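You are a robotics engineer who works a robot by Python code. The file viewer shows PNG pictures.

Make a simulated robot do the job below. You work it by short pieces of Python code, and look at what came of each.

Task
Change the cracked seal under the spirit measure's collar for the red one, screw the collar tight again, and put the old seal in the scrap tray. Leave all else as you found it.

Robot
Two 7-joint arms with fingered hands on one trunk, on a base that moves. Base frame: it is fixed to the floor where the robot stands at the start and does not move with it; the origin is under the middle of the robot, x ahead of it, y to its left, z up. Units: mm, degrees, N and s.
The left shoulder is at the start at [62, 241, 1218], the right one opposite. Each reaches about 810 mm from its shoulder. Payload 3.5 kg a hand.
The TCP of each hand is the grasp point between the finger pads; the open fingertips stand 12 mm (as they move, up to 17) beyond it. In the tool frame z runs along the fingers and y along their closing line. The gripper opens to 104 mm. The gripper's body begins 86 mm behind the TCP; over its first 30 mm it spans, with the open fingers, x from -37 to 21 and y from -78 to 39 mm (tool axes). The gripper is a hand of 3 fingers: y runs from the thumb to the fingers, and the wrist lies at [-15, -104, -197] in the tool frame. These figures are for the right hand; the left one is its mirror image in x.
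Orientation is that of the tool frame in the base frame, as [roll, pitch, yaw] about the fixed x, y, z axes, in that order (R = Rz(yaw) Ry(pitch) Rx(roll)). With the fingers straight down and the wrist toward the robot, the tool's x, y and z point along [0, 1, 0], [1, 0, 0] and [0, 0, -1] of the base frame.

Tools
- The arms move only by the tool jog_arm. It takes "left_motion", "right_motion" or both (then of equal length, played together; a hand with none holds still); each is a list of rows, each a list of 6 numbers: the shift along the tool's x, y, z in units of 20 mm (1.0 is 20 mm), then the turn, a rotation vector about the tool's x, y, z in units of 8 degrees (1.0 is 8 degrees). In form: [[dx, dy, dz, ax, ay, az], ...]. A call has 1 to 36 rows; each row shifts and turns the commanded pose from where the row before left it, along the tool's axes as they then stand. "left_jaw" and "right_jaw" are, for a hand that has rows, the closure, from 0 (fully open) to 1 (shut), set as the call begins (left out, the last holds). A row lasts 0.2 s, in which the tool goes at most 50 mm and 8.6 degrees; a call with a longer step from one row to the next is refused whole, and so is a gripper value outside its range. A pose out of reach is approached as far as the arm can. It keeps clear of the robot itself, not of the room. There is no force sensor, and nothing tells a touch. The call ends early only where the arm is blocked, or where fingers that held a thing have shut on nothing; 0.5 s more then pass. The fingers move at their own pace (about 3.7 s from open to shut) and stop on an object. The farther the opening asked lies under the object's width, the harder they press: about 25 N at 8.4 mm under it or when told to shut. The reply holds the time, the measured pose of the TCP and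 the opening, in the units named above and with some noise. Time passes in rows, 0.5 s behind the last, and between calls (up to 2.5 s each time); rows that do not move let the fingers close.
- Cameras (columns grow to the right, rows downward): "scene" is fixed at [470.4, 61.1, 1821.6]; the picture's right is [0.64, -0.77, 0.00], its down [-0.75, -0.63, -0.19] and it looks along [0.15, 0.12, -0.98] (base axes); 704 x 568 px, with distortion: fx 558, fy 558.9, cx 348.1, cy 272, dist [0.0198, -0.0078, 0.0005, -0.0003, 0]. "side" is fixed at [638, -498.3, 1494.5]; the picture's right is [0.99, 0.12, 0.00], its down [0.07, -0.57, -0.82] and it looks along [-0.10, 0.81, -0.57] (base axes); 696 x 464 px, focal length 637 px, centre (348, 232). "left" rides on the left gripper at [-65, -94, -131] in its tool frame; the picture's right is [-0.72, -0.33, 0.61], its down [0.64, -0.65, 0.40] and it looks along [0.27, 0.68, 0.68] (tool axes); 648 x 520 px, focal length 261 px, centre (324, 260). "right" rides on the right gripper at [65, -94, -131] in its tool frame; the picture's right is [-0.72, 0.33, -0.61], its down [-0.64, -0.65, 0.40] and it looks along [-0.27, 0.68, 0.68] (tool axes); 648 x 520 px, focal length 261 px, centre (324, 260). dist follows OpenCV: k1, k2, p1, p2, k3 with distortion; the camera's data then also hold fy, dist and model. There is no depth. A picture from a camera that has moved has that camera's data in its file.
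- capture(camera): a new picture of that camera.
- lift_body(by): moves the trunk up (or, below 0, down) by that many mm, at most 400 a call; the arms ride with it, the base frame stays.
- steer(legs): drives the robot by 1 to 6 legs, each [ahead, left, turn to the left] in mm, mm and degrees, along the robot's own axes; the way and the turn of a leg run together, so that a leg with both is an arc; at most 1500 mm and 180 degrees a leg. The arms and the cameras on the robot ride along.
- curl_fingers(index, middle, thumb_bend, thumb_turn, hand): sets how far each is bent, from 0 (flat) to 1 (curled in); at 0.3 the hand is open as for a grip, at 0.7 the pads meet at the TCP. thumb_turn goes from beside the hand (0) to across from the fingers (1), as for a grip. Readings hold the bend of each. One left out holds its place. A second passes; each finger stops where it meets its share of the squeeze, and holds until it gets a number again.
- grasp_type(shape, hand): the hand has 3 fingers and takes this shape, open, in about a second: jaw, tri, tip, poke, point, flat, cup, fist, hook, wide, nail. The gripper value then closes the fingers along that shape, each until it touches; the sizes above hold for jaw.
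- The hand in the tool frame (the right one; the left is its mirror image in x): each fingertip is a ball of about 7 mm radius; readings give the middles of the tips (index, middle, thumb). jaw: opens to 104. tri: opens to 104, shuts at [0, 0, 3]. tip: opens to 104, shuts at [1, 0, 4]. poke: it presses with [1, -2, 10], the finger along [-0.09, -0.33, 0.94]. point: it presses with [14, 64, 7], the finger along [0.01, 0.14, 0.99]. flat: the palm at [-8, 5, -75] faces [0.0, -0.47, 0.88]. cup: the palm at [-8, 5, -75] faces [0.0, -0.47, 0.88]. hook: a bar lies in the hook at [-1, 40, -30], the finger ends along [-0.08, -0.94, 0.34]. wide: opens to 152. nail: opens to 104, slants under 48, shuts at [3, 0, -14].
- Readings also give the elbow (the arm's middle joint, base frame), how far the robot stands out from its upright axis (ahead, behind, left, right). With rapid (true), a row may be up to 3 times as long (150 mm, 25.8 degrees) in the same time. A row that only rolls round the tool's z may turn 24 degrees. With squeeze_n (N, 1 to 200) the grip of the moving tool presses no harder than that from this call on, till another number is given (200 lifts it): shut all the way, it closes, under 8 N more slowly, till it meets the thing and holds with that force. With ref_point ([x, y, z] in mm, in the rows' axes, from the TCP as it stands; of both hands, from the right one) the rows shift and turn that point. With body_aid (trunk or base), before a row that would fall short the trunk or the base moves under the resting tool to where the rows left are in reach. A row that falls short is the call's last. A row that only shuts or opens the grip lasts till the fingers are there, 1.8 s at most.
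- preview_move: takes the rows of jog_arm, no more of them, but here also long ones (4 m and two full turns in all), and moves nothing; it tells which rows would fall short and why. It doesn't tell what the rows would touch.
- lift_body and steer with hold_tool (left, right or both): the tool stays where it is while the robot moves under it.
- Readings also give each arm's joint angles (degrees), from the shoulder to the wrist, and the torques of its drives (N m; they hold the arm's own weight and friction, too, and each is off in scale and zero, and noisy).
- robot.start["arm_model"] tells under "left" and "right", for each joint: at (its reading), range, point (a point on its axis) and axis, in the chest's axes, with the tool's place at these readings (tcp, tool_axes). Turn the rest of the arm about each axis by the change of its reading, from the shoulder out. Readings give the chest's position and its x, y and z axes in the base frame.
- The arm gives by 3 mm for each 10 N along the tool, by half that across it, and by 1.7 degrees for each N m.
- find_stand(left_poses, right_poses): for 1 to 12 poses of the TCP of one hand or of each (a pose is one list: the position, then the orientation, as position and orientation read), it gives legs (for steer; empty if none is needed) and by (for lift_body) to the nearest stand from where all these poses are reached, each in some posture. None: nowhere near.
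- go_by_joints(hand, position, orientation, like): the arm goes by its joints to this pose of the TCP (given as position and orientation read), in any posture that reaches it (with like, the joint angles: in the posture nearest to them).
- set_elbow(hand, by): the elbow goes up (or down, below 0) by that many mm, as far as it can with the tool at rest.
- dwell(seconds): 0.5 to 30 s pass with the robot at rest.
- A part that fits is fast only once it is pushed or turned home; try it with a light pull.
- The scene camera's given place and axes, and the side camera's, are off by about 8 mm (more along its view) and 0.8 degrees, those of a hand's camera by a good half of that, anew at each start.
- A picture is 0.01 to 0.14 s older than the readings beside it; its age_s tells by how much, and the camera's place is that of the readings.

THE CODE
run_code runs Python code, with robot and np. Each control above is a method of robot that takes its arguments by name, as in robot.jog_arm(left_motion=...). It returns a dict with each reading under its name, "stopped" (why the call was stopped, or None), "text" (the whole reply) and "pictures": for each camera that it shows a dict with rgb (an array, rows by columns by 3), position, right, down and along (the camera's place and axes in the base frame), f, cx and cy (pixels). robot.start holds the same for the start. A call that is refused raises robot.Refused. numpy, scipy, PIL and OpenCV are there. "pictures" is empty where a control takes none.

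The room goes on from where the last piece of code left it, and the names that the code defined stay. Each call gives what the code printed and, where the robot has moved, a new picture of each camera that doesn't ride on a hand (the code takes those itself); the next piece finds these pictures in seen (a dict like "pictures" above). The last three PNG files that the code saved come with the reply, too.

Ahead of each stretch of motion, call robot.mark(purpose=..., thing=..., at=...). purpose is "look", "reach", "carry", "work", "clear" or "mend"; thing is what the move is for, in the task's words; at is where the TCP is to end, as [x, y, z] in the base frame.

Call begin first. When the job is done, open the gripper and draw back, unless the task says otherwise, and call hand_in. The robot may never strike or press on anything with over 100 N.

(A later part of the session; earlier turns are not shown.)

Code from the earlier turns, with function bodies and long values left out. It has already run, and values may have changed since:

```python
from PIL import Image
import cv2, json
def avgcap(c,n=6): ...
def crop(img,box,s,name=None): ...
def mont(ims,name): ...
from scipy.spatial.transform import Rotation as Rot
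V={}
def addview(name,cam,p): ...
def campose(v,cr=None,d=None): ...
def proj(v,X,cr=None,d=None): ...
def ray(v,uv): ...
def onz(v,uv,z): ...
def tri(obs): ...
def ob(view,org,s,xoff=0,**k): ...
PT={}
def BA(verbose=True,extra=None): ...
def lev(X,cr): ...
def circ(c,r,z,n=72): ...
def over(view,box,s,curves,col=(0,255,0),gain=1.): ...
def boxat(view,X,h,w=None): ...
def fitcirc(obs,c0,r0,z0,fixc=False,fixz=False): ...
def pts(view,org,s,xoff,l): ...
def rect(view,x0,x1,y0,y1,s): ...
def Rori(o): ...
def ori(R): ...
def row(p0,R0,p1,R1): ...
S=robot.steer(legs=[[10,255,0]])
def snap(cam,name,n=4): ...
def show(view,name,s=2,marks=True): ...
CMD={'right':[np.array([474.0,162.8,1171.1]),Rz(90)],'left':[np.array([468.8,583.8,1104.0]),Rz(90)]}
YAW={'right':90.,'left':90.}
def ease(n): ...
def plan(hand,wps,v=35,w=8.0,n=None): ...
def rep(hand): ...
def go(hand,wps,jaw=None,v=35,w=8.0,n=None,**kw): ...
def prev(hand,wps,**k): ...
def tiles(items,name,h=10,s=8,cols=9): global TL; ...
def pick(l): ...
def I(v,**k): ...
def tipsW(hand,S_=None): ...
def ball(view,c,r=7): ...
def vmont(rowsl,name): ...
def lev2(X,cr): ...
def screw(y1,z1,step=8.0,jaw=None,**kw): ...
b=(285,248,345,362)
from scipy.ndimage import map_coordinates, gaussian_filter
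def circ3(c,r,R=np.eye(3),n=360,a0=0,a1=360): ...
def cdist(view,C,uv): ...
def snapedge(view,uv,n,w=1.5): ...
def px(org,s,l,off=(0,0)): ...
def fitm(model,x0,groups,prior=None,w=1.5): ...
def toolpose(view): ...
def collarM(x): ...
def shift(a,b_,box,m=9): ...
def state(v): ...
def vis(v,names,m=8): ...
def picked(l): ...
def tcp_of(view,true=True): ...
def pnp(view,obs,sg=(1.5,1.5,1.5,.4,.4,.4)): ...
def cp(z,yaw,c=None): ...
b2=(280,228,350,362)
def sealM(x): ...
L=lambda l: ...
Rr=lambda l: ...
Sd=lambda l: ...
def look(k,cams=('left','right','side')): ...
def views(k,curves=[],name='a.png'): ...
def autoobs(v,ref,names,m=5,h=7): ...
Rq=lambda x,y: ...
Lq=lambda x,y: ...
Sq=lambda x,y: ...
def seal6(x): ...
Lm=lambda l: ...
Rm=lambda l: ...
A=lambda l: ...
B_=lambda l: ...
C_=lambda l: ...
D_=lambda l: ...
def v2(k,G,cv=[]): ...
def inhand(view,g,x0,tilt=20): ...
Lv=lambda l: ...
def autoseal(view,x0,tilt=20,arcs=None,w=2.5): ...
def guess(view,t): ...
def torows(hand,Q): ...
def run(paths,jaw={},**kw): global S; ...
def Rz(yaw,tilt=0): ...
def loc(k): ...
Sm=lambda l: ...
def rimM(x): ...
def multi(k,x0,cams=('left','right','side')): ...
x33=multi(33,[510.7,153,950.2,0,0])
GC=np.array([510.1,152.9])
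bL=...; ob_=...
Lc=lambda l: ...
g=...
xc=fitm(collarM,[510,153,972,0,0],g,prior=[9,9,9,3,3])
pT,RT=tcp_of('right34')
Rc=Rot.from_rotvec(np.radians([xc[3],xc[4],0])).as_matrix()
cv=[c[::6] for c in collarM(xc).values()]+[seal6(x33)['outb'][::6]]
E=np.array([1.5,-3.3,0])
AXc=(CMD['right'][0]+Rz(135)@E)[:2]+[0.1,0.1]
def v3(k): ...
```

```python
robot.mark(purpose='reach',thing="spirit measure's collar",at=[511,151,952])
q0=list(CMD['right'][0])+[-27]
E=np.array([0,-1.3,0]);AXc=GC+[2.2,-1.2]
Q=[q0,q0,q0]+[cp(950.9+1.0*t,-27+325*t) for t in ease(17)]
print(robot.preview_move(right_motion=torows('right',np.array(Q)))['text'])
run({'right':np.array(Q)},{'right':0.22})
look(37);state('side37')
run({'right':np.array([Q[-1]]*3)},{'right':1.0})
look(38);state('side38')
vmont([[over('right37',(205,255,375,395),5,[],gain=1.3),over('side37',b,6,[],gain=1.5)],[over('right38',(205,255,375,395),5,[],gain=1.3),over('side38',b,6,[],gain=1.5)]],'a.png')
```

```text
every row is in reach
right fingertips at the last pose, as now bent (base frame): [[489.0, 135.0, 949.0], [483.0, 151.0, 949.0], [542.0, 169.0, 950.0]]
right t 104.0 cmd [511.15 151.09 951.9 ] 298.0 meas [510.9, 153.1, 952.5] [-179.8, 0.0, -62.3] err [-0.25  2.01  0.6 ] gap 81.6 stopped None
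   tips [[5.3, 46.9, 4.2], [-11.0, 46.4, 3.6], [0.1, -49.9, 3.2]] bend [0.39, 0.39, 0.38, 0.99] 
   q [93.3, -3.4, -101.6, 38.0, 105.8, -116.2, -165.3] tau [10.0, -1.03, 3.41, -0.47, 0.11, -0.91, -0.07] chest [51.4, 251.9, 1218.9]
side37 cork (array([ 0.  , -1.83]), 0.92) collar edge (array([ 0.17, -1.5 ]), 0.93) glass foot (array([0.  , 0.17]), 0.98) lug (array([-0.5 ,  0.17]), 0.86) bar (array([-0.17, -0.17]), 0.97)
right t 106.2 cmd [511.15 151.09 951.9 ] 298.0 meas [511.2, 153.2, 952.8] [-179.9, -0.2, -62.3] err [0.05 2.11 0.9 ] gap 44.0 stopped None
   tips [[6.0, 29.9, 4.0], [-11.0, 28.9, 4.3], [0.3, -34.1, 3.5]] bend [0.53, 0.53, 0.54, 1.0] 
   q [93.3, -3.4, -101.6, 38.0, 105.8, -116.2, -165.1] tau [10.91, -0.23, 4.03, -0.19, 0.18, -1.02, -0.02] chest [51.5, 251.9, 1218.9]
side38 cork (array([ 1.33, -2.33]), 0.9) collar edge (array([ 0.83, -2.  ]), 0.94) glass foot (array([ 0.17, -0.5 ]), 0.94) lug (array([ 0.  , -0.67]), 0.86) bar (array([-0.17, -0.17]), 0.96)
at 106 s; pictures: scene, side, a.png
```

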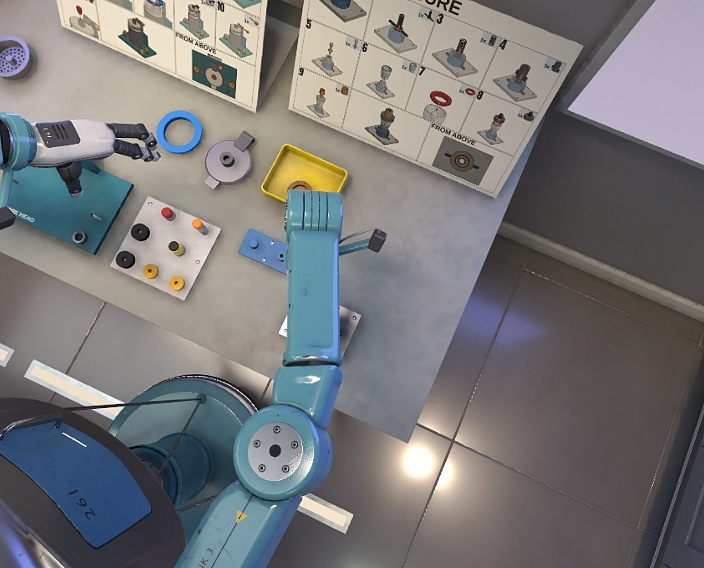

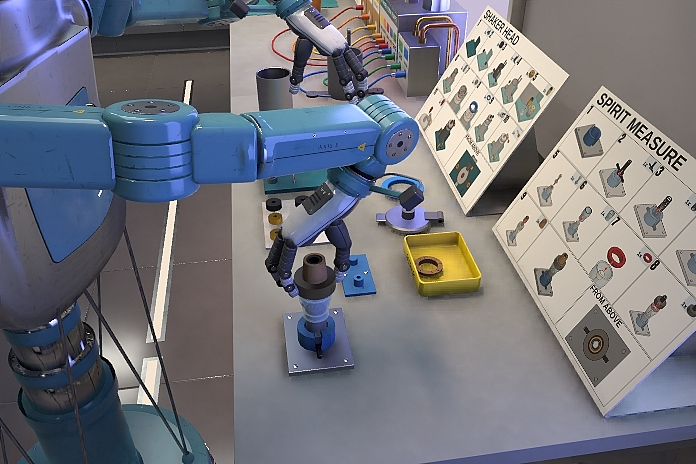

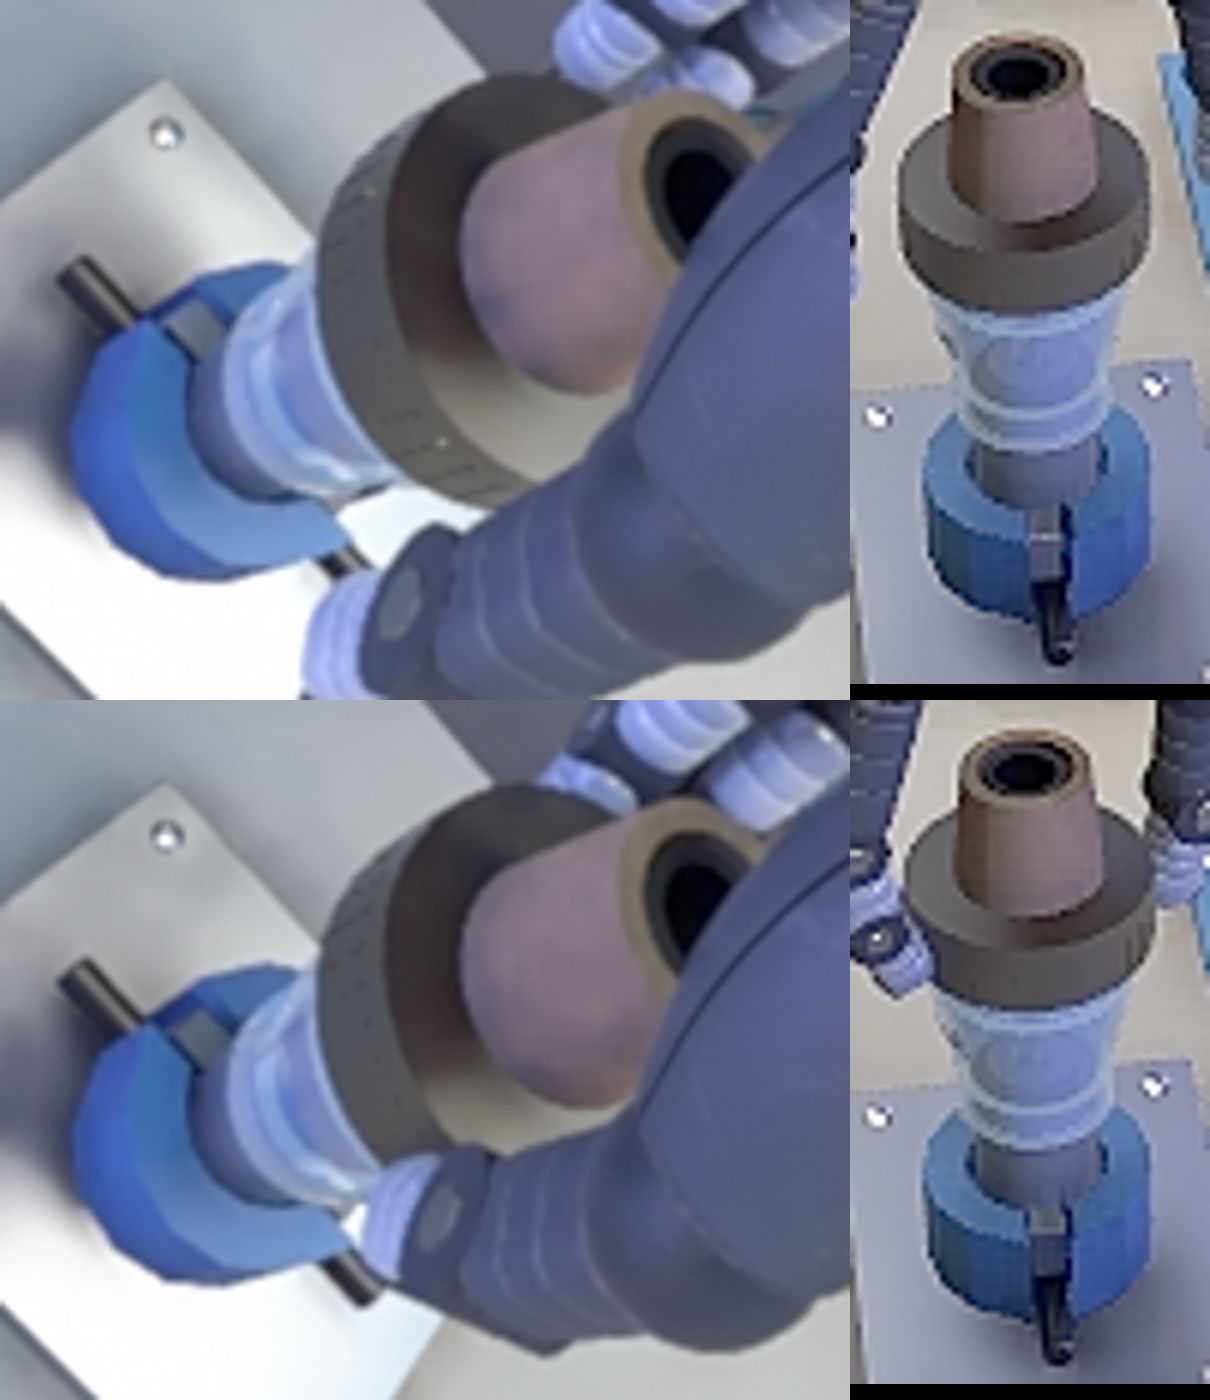

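```python
E=np.array([-0.5,-2.3,0]);AXc=GC+[2.0,-1.4]
robot.mark(purpose='work',thing="spirit measure's collar",at=[511,149,950])
t=ease(26)
run({'right':np.array([cp(951.3-1.6*tt,298-325*tt) for tt in t])})
look(39);state('side39');v3(39)
```

```text
right t 111.8 cmd [511.5  149.22 949.7 ] -27.0 meas [512.9, 150.9, 951.3] [-179.7, -0.3, -27.2] err [1.4  1.68 1.6 ] gap 43.1 stopped None
   tips [[5.2, 28.8, 3.9], [-10.9, 28.3, 3.6], [0.3, -34.1, 3.5]] bend [0.53, 0.54, 0.55, 1.0] 
   q [102.2, -2.5, -117.5, 57.5, 105.5, -106.5, 172.6] tau [9.07, -0.04, 4.35, -1.25, 0.01, -0.35, 0.03] chest [51.3, 250.6, 1219.5]
side39 cork (array([ 2.33, -0.67]), 0.83) collar edge (array([ 2.33, -0.67]), 0.78) glass foot (array([0.5, 0. ]), 0.96) lug (array([-0.5 ,  0.17]), 0.87) bar (array([-0.17,  0.  ]), 0.97)
at 112 s; pictures: scene, side, a.png
```

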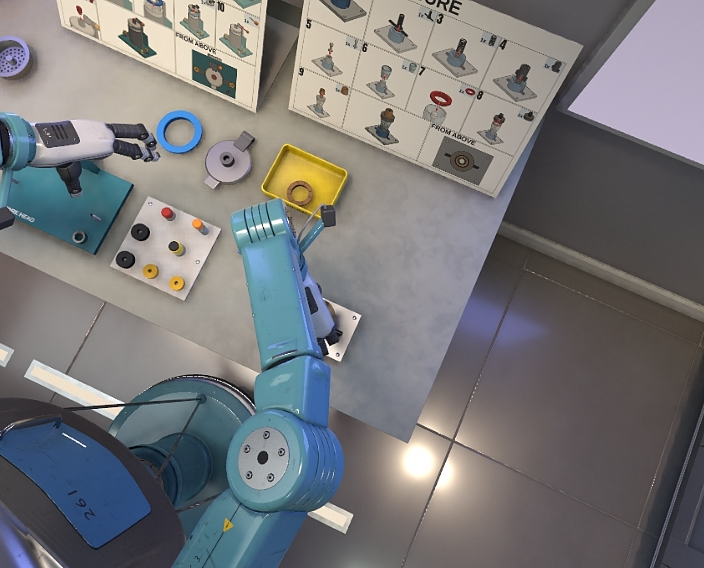

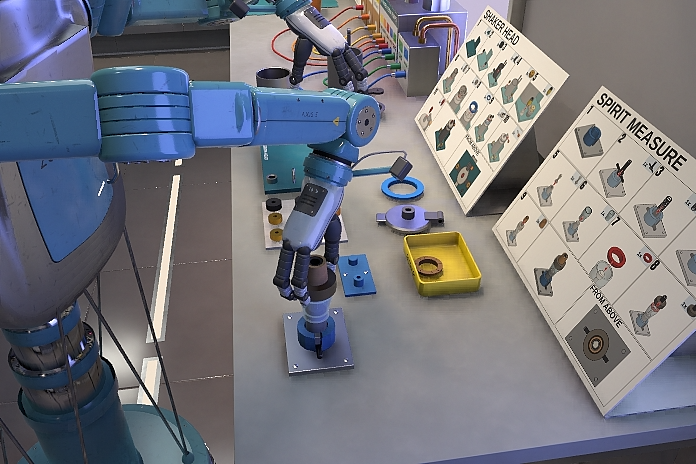

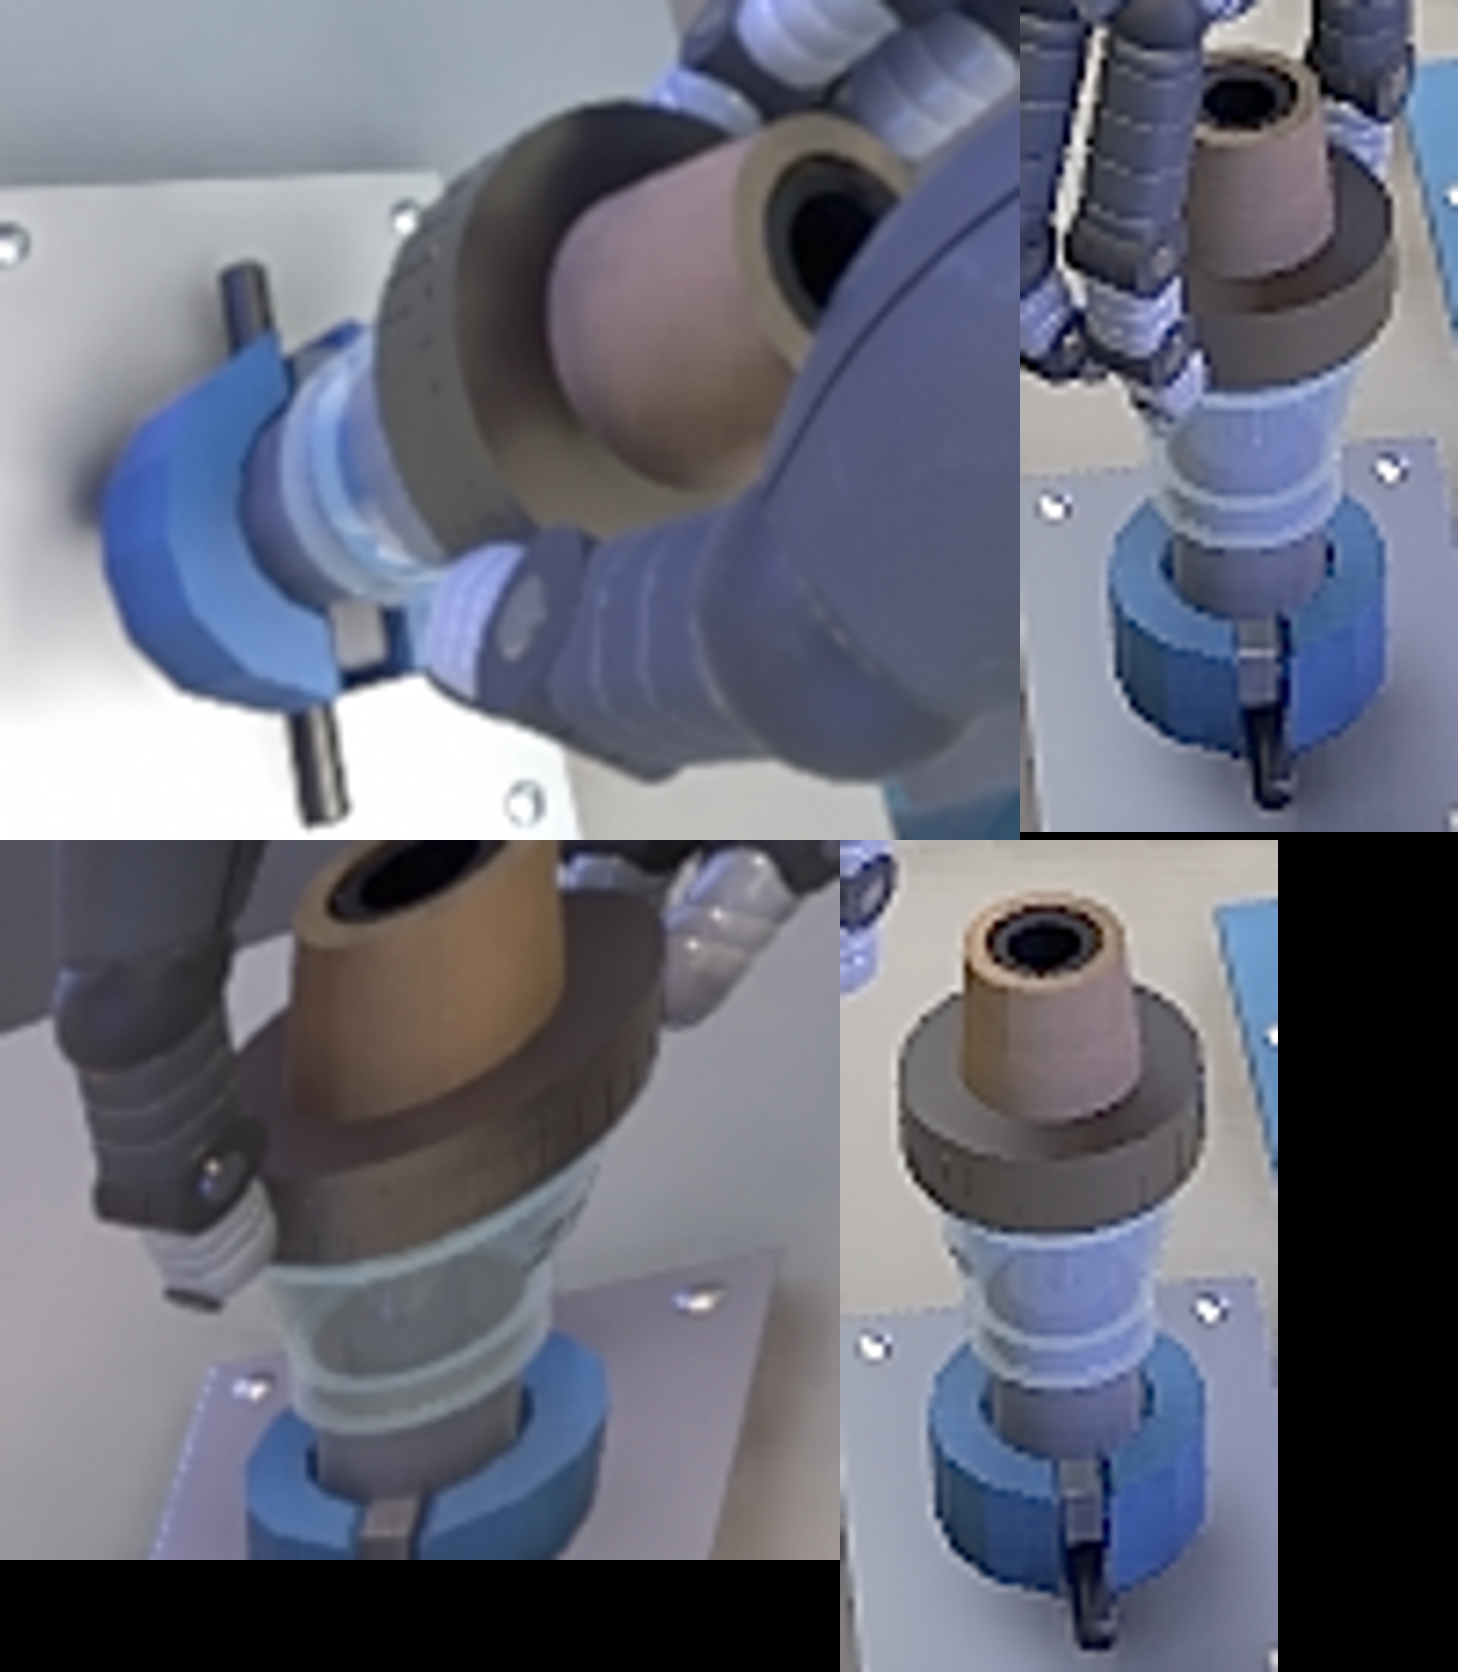

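```python
robot.mark(purpose='reach',thing="spirit measure's collar",at=[510,151,950])
q0=list(CMD['right'][0])+[-27]
AXc=GC+[1.2,-1.6]
Q=[q0,q0]+[cp(949.7+0.5*t,-27+325*t) for t in ease(17)]
run({'right':np.array(Q)},{'right':0.22})
look(40);state('side40')
print('in-hand vs 37',shift('right37','right40',(275,268,350,335),5),'vs 38',shift('right38','right40',(275,275,340,330),5))
vmont([[over('right40',(205,255,375,395),5,[],gain=1.3),over('side40',b,6,[],gain=1.5)],[over('right38',(205,255,375,395),5,[],gain=1.3),over('side3',b,6,[],gain=1.5)]],'a.png')
```

```text
right t 117.6 cmd [509.5  149.78 950.2 ] 298.0 meas [508.6, 152.4, 951.2] [-179.7, 0.2, -62.3] err [-0.9   2.62  1.  ] gap 82.5 stopped None
   tips [[6.0, 48.6, 3.5], [-10.6, 47.1, 3.6], [0.8, -49.3, 2.9]] bend [0.39, 0.39, 0.38, 0.98] 
   q [93.7, -2.5, -103.1, 39.8, 107.6, -114.9, -164.7] tau [10.31, -0.14, 3.91, -0.41, 0.11, -0.67, 0.01] chest [52.5, 250.6, 1218.7]
side40 cork (array([ 0.  , -0.67]), 0.9) collar edge (array([-0.33, -0.33]), 0.97) glass foot (array([0.  , 0.17]), 0.97) lug (array([-0.5 ,  0.33]), 0.86) bar (array([-0.17,  0.  ]), 0.97)
in-hand vs 37 (array([0.  , 1.17]), 0.98) vs 38 (array([ 0.17, -1.17]), 0.98)
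at 118 s; pictures: scene, side, a.png
```

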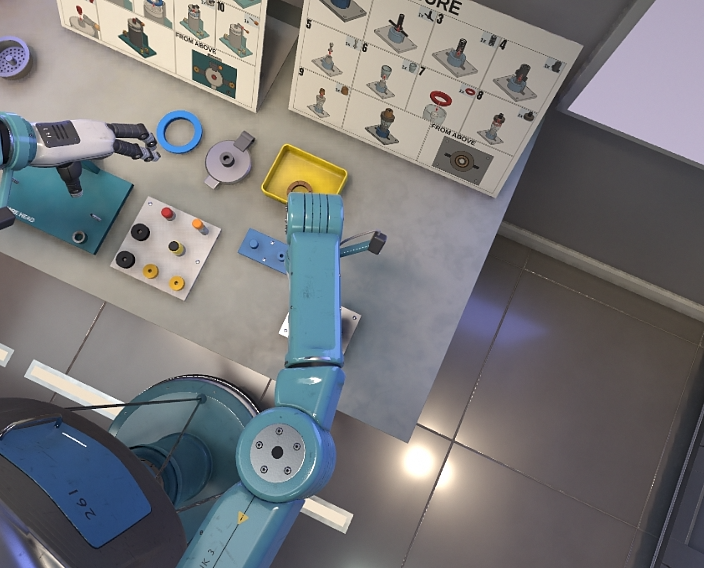

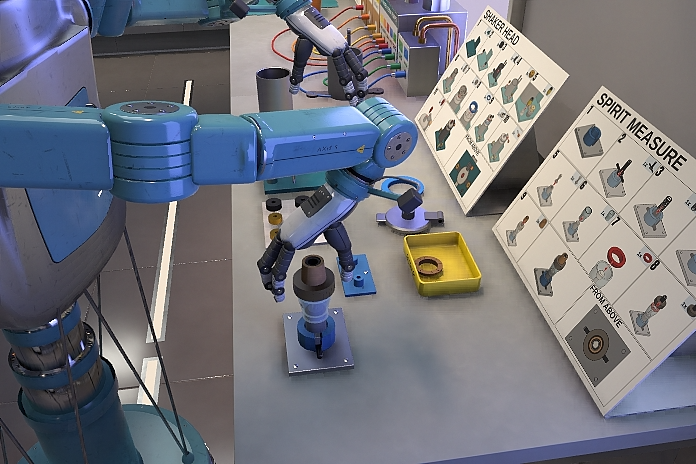

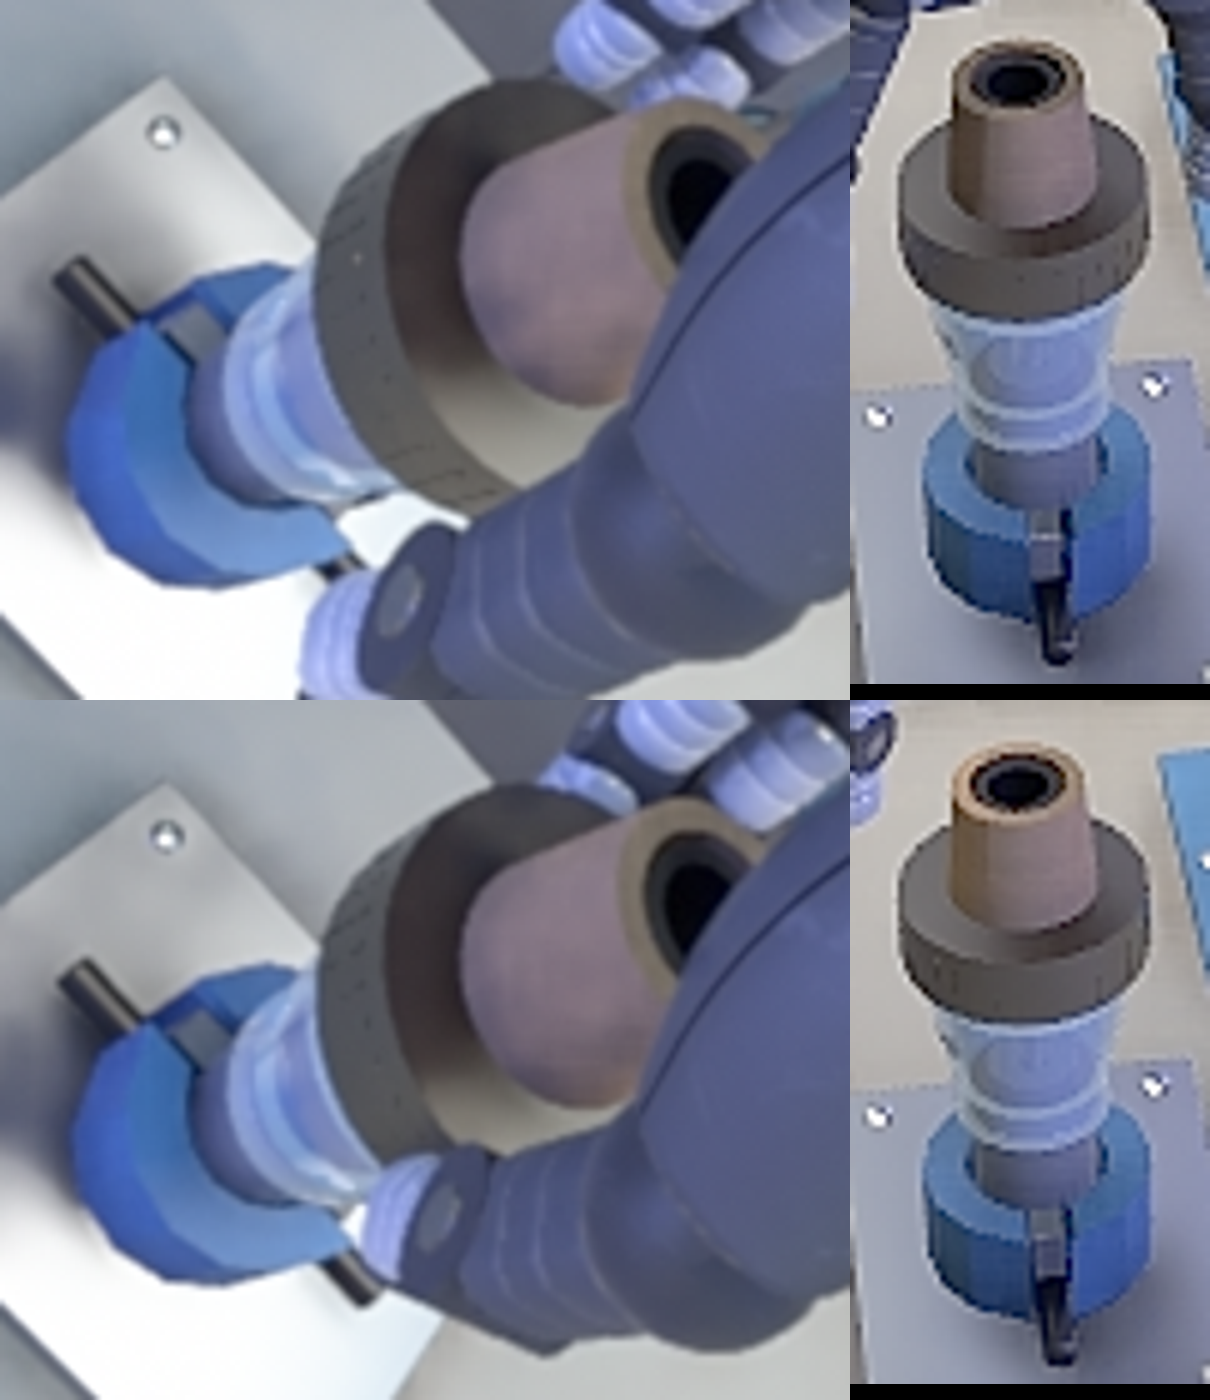

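```python
run({'right':np.array([Q[-1]]*2)},{'right':1.0})
robot.mark(purpose='work',thing="spirit measure's collar",at=[513,151,949])
t=ease(18)
run({'right':np.array([cp(950.0-1.1*tt,298-208*tt,AXc+tt*np.array([1.0,0])) for tt in t])})
AXc=AXc+[1.0,0]
look(41);state('side41');v3(41)
```

```text
right t 120.2 cmd [509.5  149.78 950.2 ] 298.0 meas [510.3, 152.0, 950.3] [-179.5, -0.1, -62.4] err [0.8  2.22 0.1 ] gap 43.3 stopped None
   tips [[6.6, 29.3, 4.8], [-11.3, 27.2, 4.6], [0.7, -35.3, 3.0]] bend [0.53, 0.55, 0.54, 1.0] 
   q [93.7, -2.7, -103.3, 39.6, 107.4, -114.9, -164.7] tau [10.51, 0.11, 3.97, -0.34, 0.1, -0.83, 0.0] chest [52.5, 250.6, 1218.7]
right t 124.2 cmd [514.6 151.8 948.9] 90.0 meas [514.7, 154.4, 949.2] [179.8, 0.1, 89.9] err [0.1 2.6 0.3] gap 42.9 stopped None
   tips [[6.2, 27.9, 3.8], [-11.3, 27.2, 4.6], [0.1, -35.4, 2.6]] bend [0.54, 0.55, 0.54, 1.0] 
   q [97.5, 31.5, -104.7, 113.1, 46.4, -74.7, 92.1] tau [8.79, -0.46, 9.4, -0.47, -1.28, -0.01, 0.08] chest [52.4, 250.6, 1218.2]
side41 cork (array([ 0.  , -1.67]), 0.91) collar edge (array([ 0. , -1.5]), 0.97) glass foot (array([ 0.17, -0.83]), 0.96) lug (array([-0.17, -0.5 ]), 0.91) bar (array([-0.33,  0.  ]), 0.93)
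at 124 s; pictures: scene, side, a.png
```

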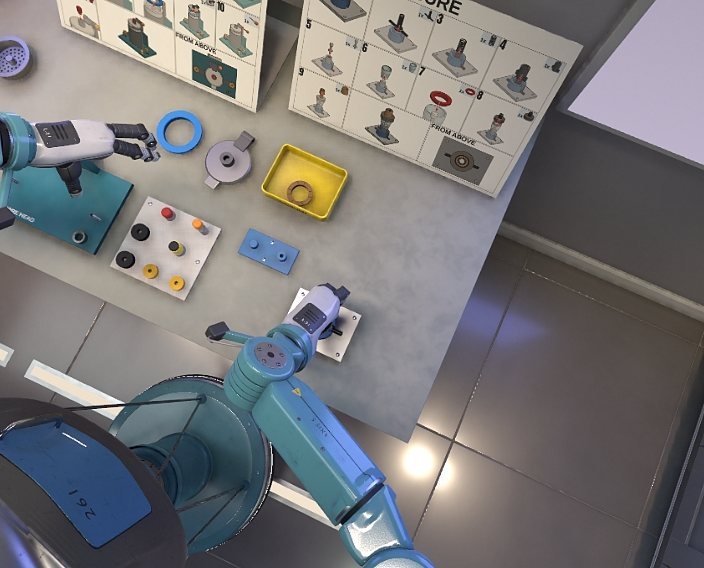

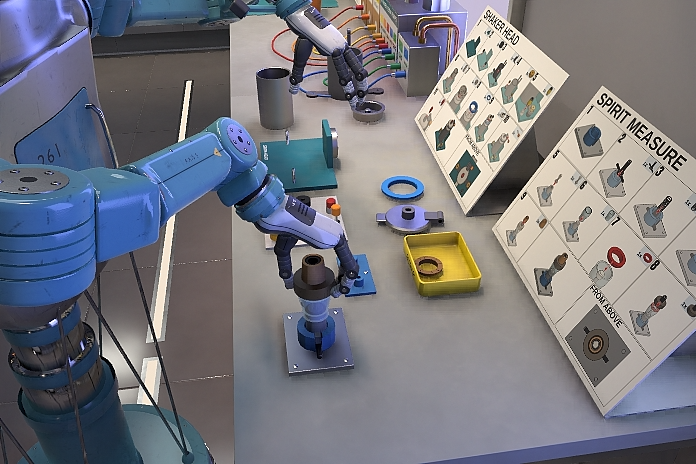

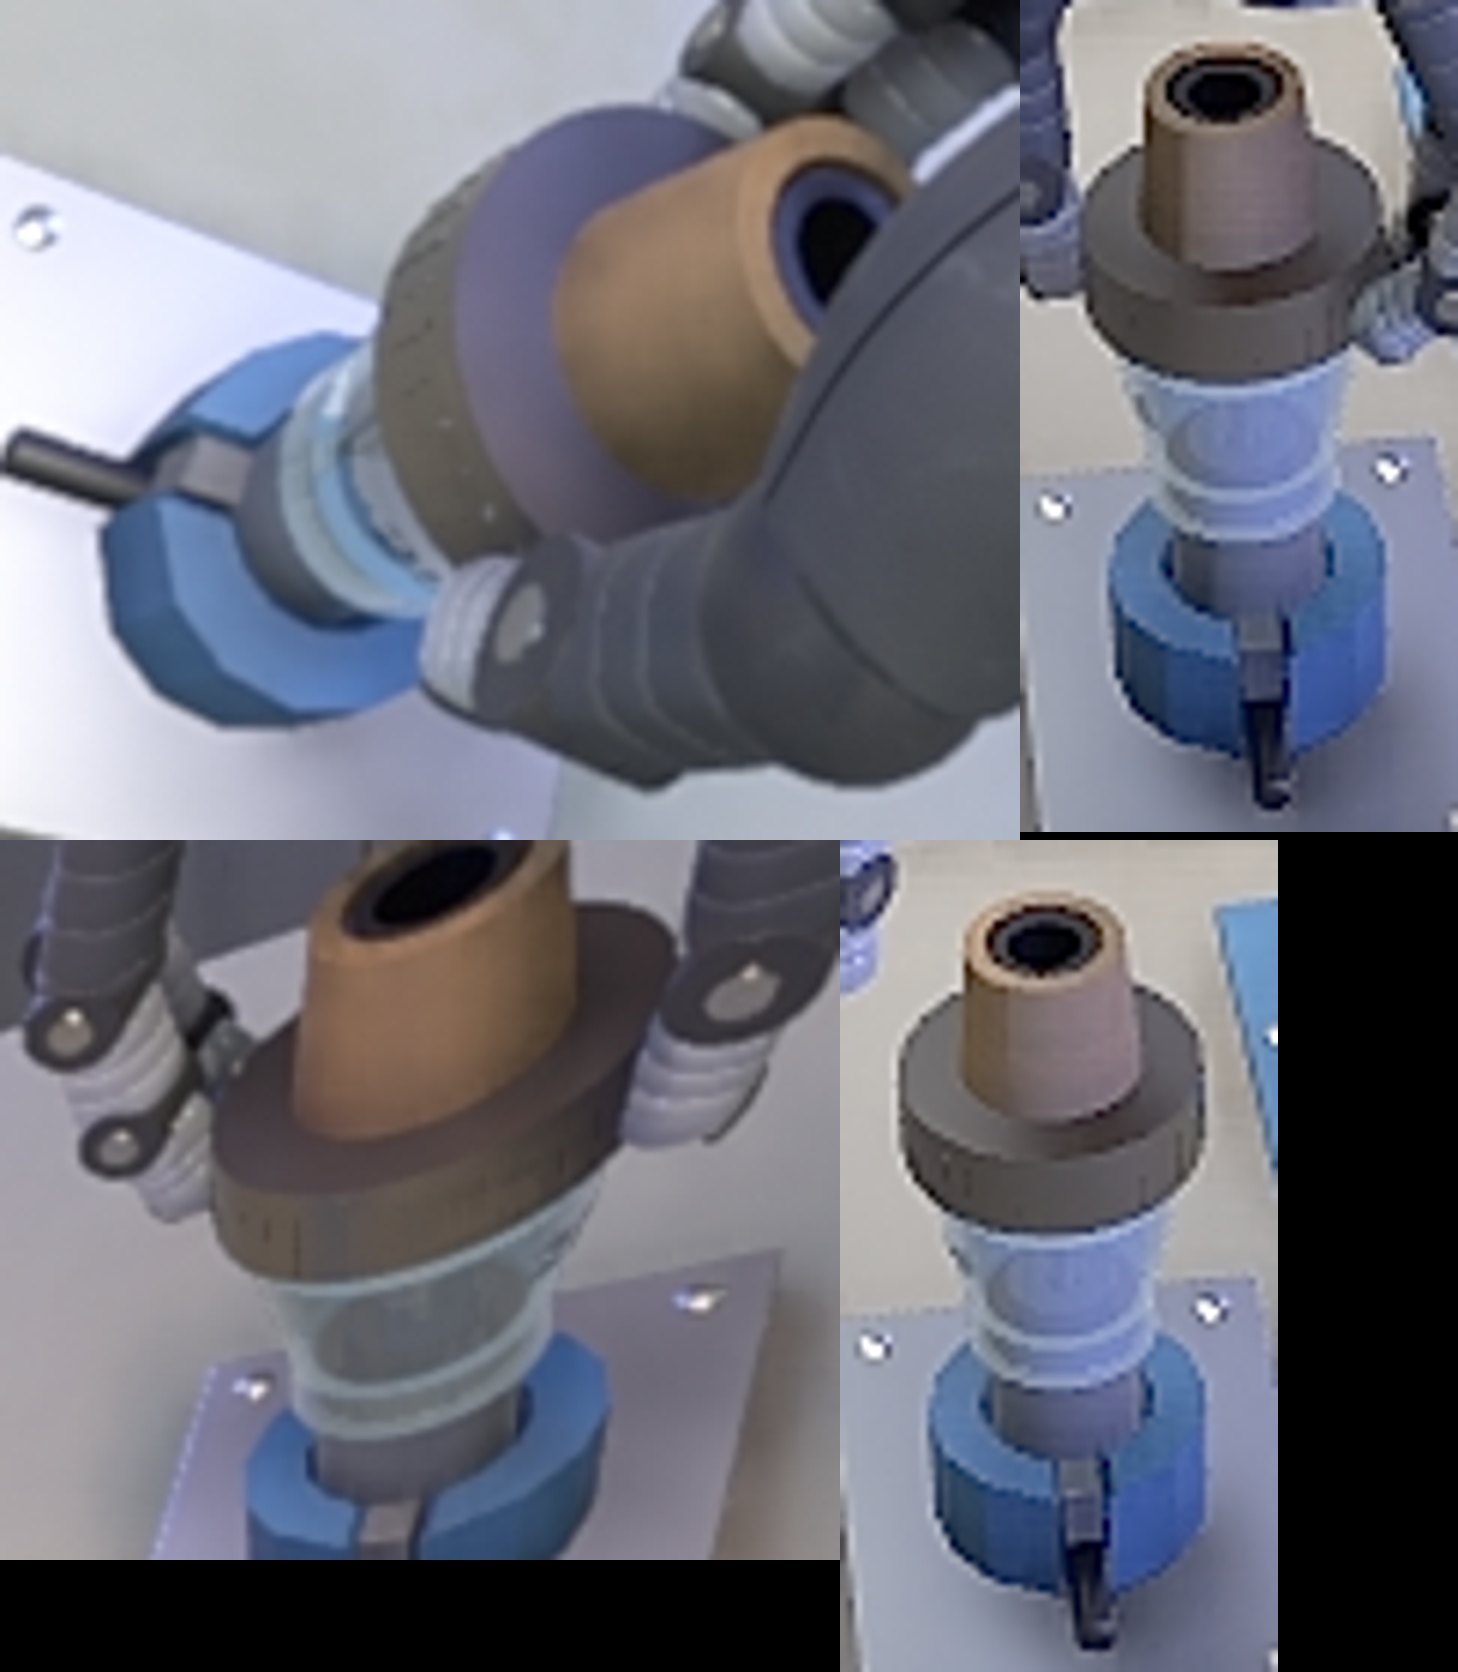

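```python
AXc=AXc+[-0.3,-2.2]
k=42
for y in (74,60,46,32):
    y0=YAW['right']
    run({'right':np.array([cp(948.2,(y0+y)/2),cp(948.2,y)])})
    look(k);state('side%d'%k);k+=1
    if abs(S['right_joint torques'][6])>0.3: break
vmont([[over('right%d'%j,(225,260,345,380),4,[],gain=1.5) for j in range(41,k)],[over('side%d'%j,b,6,[],gain=1.5) for j in range(41,k)]],'a.png')
```

```text
right t 125.2 cmd [514.35 148.95 948.2 ] 74.0 meas [515.1, 152.1, 947.6] [179.6, -0.1, 74.1] err [ 0.75  3.15 -0.6 ] gap 41.8 stopped None
   tips [[6.2, 27.9, 3.8], [-11.3, 27.2, 4.6], [-1.4, -35.5, 2.6]] bend [0.54, 0.55, 0.54, 1.0] 
   q [96.4, 26.8, -103.4, 110.5, 48.2, -86.0, 105.7] tau [8.02, 0.72, 6.49, -0.65, -1.06, -0.5, 0.1] chest [52.0, 250.4, 1218.0]
side42 cork (array([-0.17,  0.  ]), 0.91) collar edge (array([-1.,  0.]), 0.87) glass foot (array([0., 0.]), 0.99) lug (array([-0.5 ,  0.17]), 0.86) bar (array([-0.17,  0.  ]), 0.94)
right t 126.0 cmd [514.24 148.38 948.2 ] 60.0 meas [514.8, 151.8, 947.7] [179.9, 0.0, 60.5] err [ 0.56  3.42 -0.5 ] gap 41.3 stopped None
   tips [[6.2, 27.9, 3.8], [-11.3, 27.2, 4.6], [-1.3, -36.0, 3.3]] bend [0.54, 0.55, 0.54, 1.0] 
   q [94.6, 22.3, -101.1, 106.3, 51.1, -95.4, 115.9] tau [8.41, 0.02, 7.64, -0.32, -0.64, -0.85, 0.17] chest [52.3, 250.1, 1218.0]
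side43 cork (array([-0.67,  0.17]), 0.86) collar edge (array([-1.17,  0.  ]), 0.58) glass foot (array([0., 0.]), 0.98) lug (array([-0.67,  0.17]), 0.85) bar (array([-0.33,  0.  ]), 0.94)
right t 126.9 cmd [514.   147.86 948.2 ] 46.0 meas [515.3, 151.6, 947.3] [-180.0, -0.3, 46.9] err [ 1.3   3.74 -0.9 ] gap 40.7 stopped None
   tips [[6.7, 27.0, 4.4], [-10.7, 27.5, 3.6], [-6.5, -34.9, 2.3]] bend [0.54, 0.54, 0.58, 1.0] 
   q [93.3, 18.2, -99.7, 100.6, 54.9, -102.1, 125.7] tau [8.52, 0.75, 6.3, -0.1, 0.17, -1.22, 0.36] chest [49.8, 250.4, 1220.2]
side44 cork (array([-0.5 ,  0.17]), 0.83) collar edge (array([ 9.  , -5.83]), 0.62) glass foot (array([0., 0.]), 0.98) lug (array([-0.83,  0.17]), 0.84) bar (array([-0.17,  0.  ]), 0.95)
at 127 s; pictures: scene, side, a.png
```

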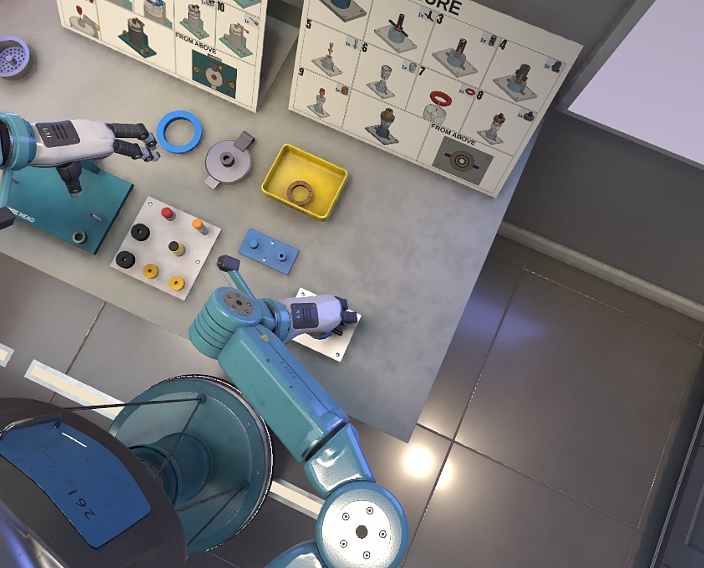

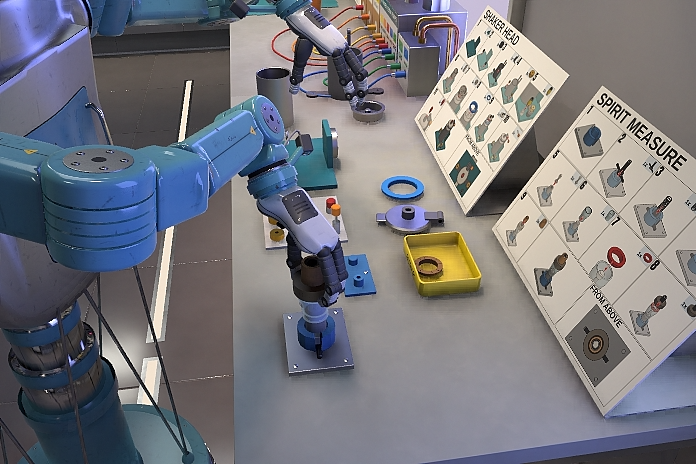

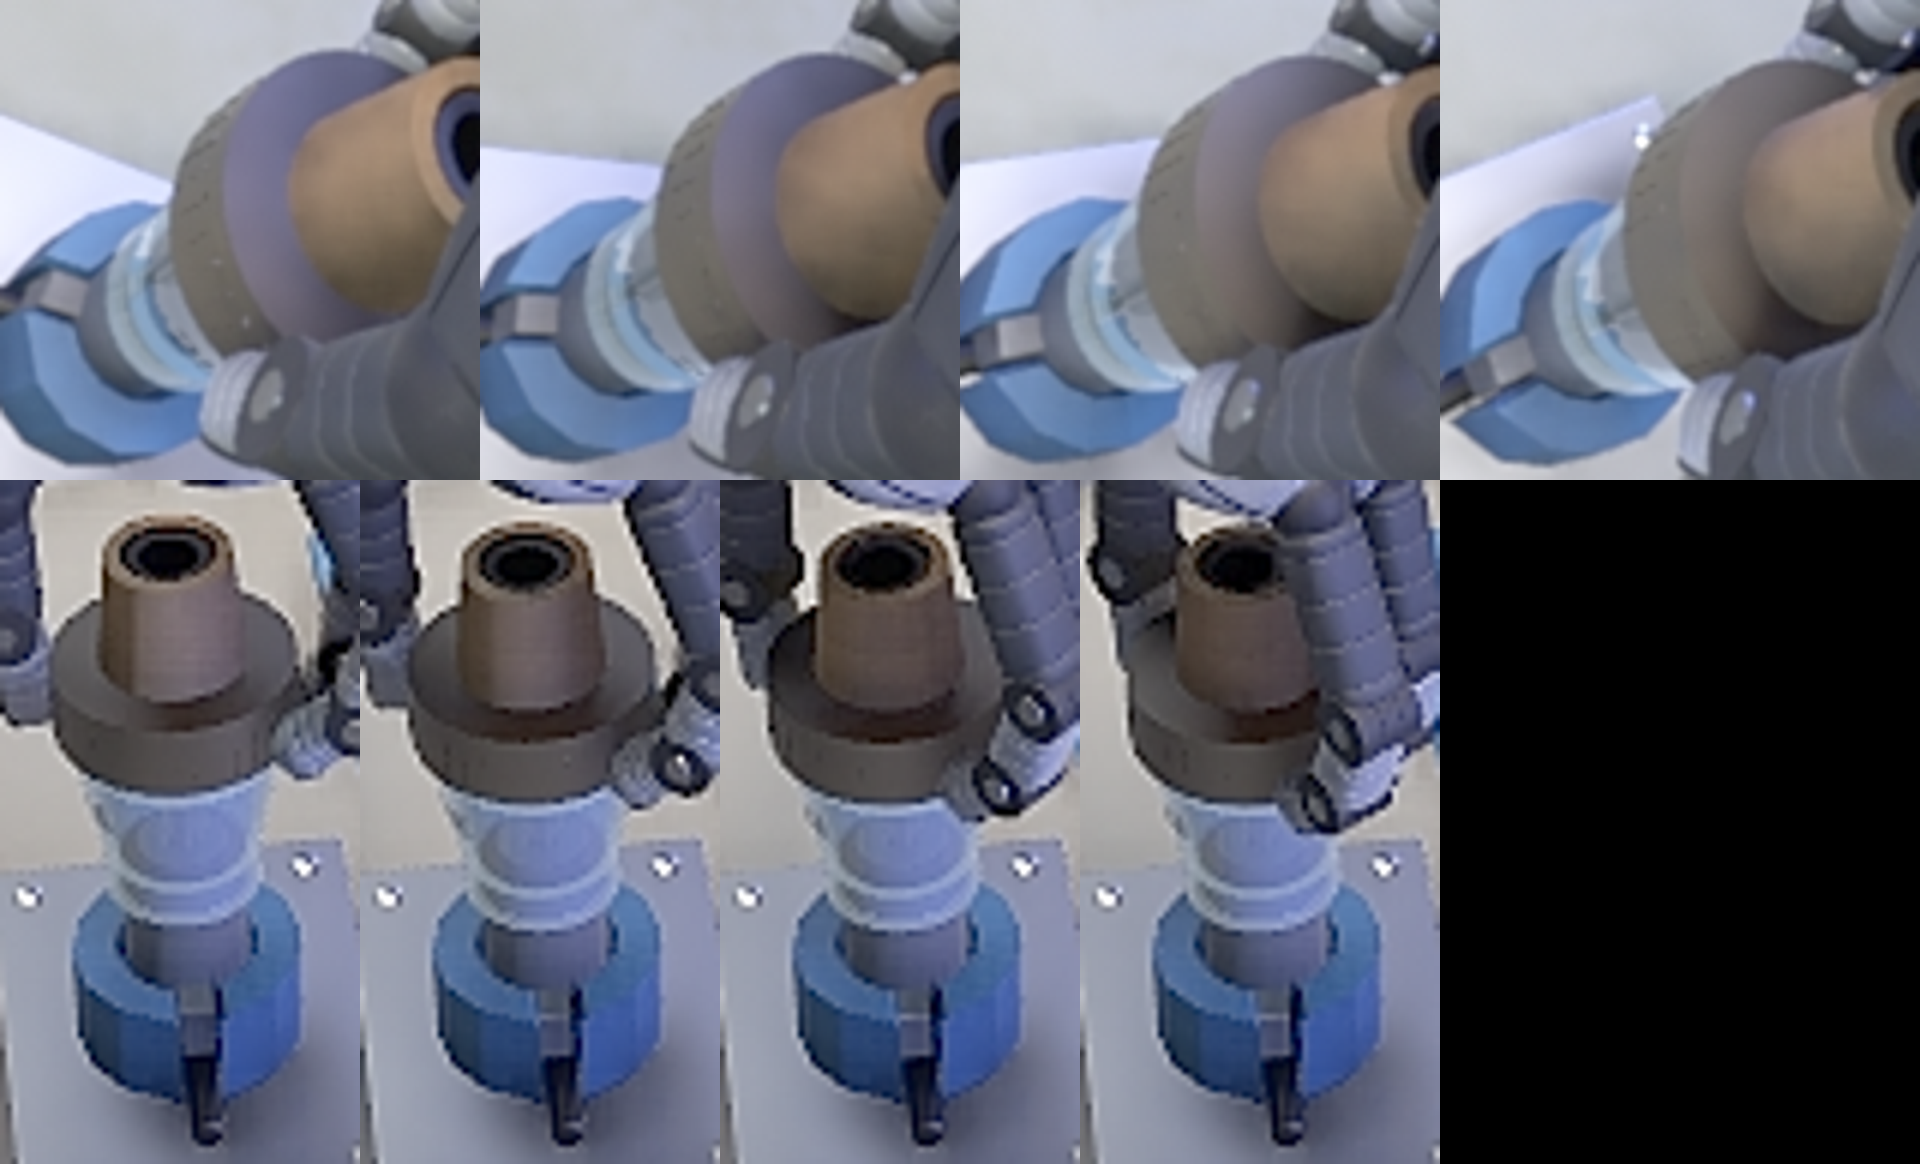

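```python
def collarfit(v,x0):
    x=np.array(x0,float);p,R=tcp_of(v);yaw=np.degrees(np.arctan2(R[1,0],R[0,0]))
    for ww in (3,1.5):
        M=collarM(x);g=[(v,kk,proj(v,M[kk][np.round(yaw-np.array(aa)).astype(int)%360])) for kk,aa in {'top':range(-60,90,10),'bot':range(-55,15,8),'stem':range(-50,110,15)}.items()]
        x=fitm(collarM,np.r_[x[:3],0,0],g,prior=[9,9,9,.3,.3],w=ww)
    return x,yaw
ims=[];prof={}
for j in (41,42,43,44):
    v='right%d'%j;p,R=tcp_of(v);x,yaw=collarfit(v,np.r_[p+R@np.array([-2,-3.5,-6]),0,0])
    a,z=np.meshgrid(np.radians(yaw-np.arange(-75,20,0.1)),np.arange(1,17,0.125))
    X=np.stack([x[0]+27.8*np.cos(a),x[1]+27.8*np.sin(a),x[2]-z],-1).reshape(-1,3)
    uv=(proj(v,X)-.5).astype(np.float32).reshape(a.shape+(2,))
    u=cv2.remap(V[v]['rgb'].mean(2).astype(np.float32),uv[...,0],uv[...,1],cv2.INTER_CUBIC)
    u=u-gaussian_filter(u,25);prof[j]=u
    ims.append([Image.fromarray(np.clip(128+u*12,0,255).astype(np.uint8)).convert('RGB')])
vmont(ims,'a.png')
mont([over('left%d'%j,(535,35,625,110),5,[],gain=1.5) for j in (42,43,44)],'b.png')
```

```text
fit [511.64 152.29 955.03  -0.81  -0.04] sd [0.37 0.14 0.54 0.31 0.2 ] rms px 0.9
fit [511.   152.5  956.05  -1.22  -0.02] sd [0.3  0.11 0.41 0.23 0.18] rms px 0.29
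fit [510.39 150.3  954.86   0.01   0.06] sd [0.28 0.2  0.42 0.21 0.19] rms px 0.93
fit [510.32 150.36 955.08   0.07   0.18] sd [0.24 0.16 0.35 0.19 0.18] rms px 0.21
fit [508.54 151.94 957.85  -0.95  -0.16] sd [0.36 0.4  0.66 0.42 0.23] rms px 1.64
fit [508.66 151.67 957.74   0.02   0.17] sd [0.2  0.23 0.38 0.2  0.18] rms px 0.29
fit [509.62 154.92 957.18  -2.56   1.41] sd [0.34 0.67 0.95 0.47 0.42] rms px 1.75
fit [509.71 154.05 957.05  -3.79   1.74] sd [0.28 0.5  0.72 0.35 0.35] rms px 1.07
at 127 s; pictures: a.png, b.png
```

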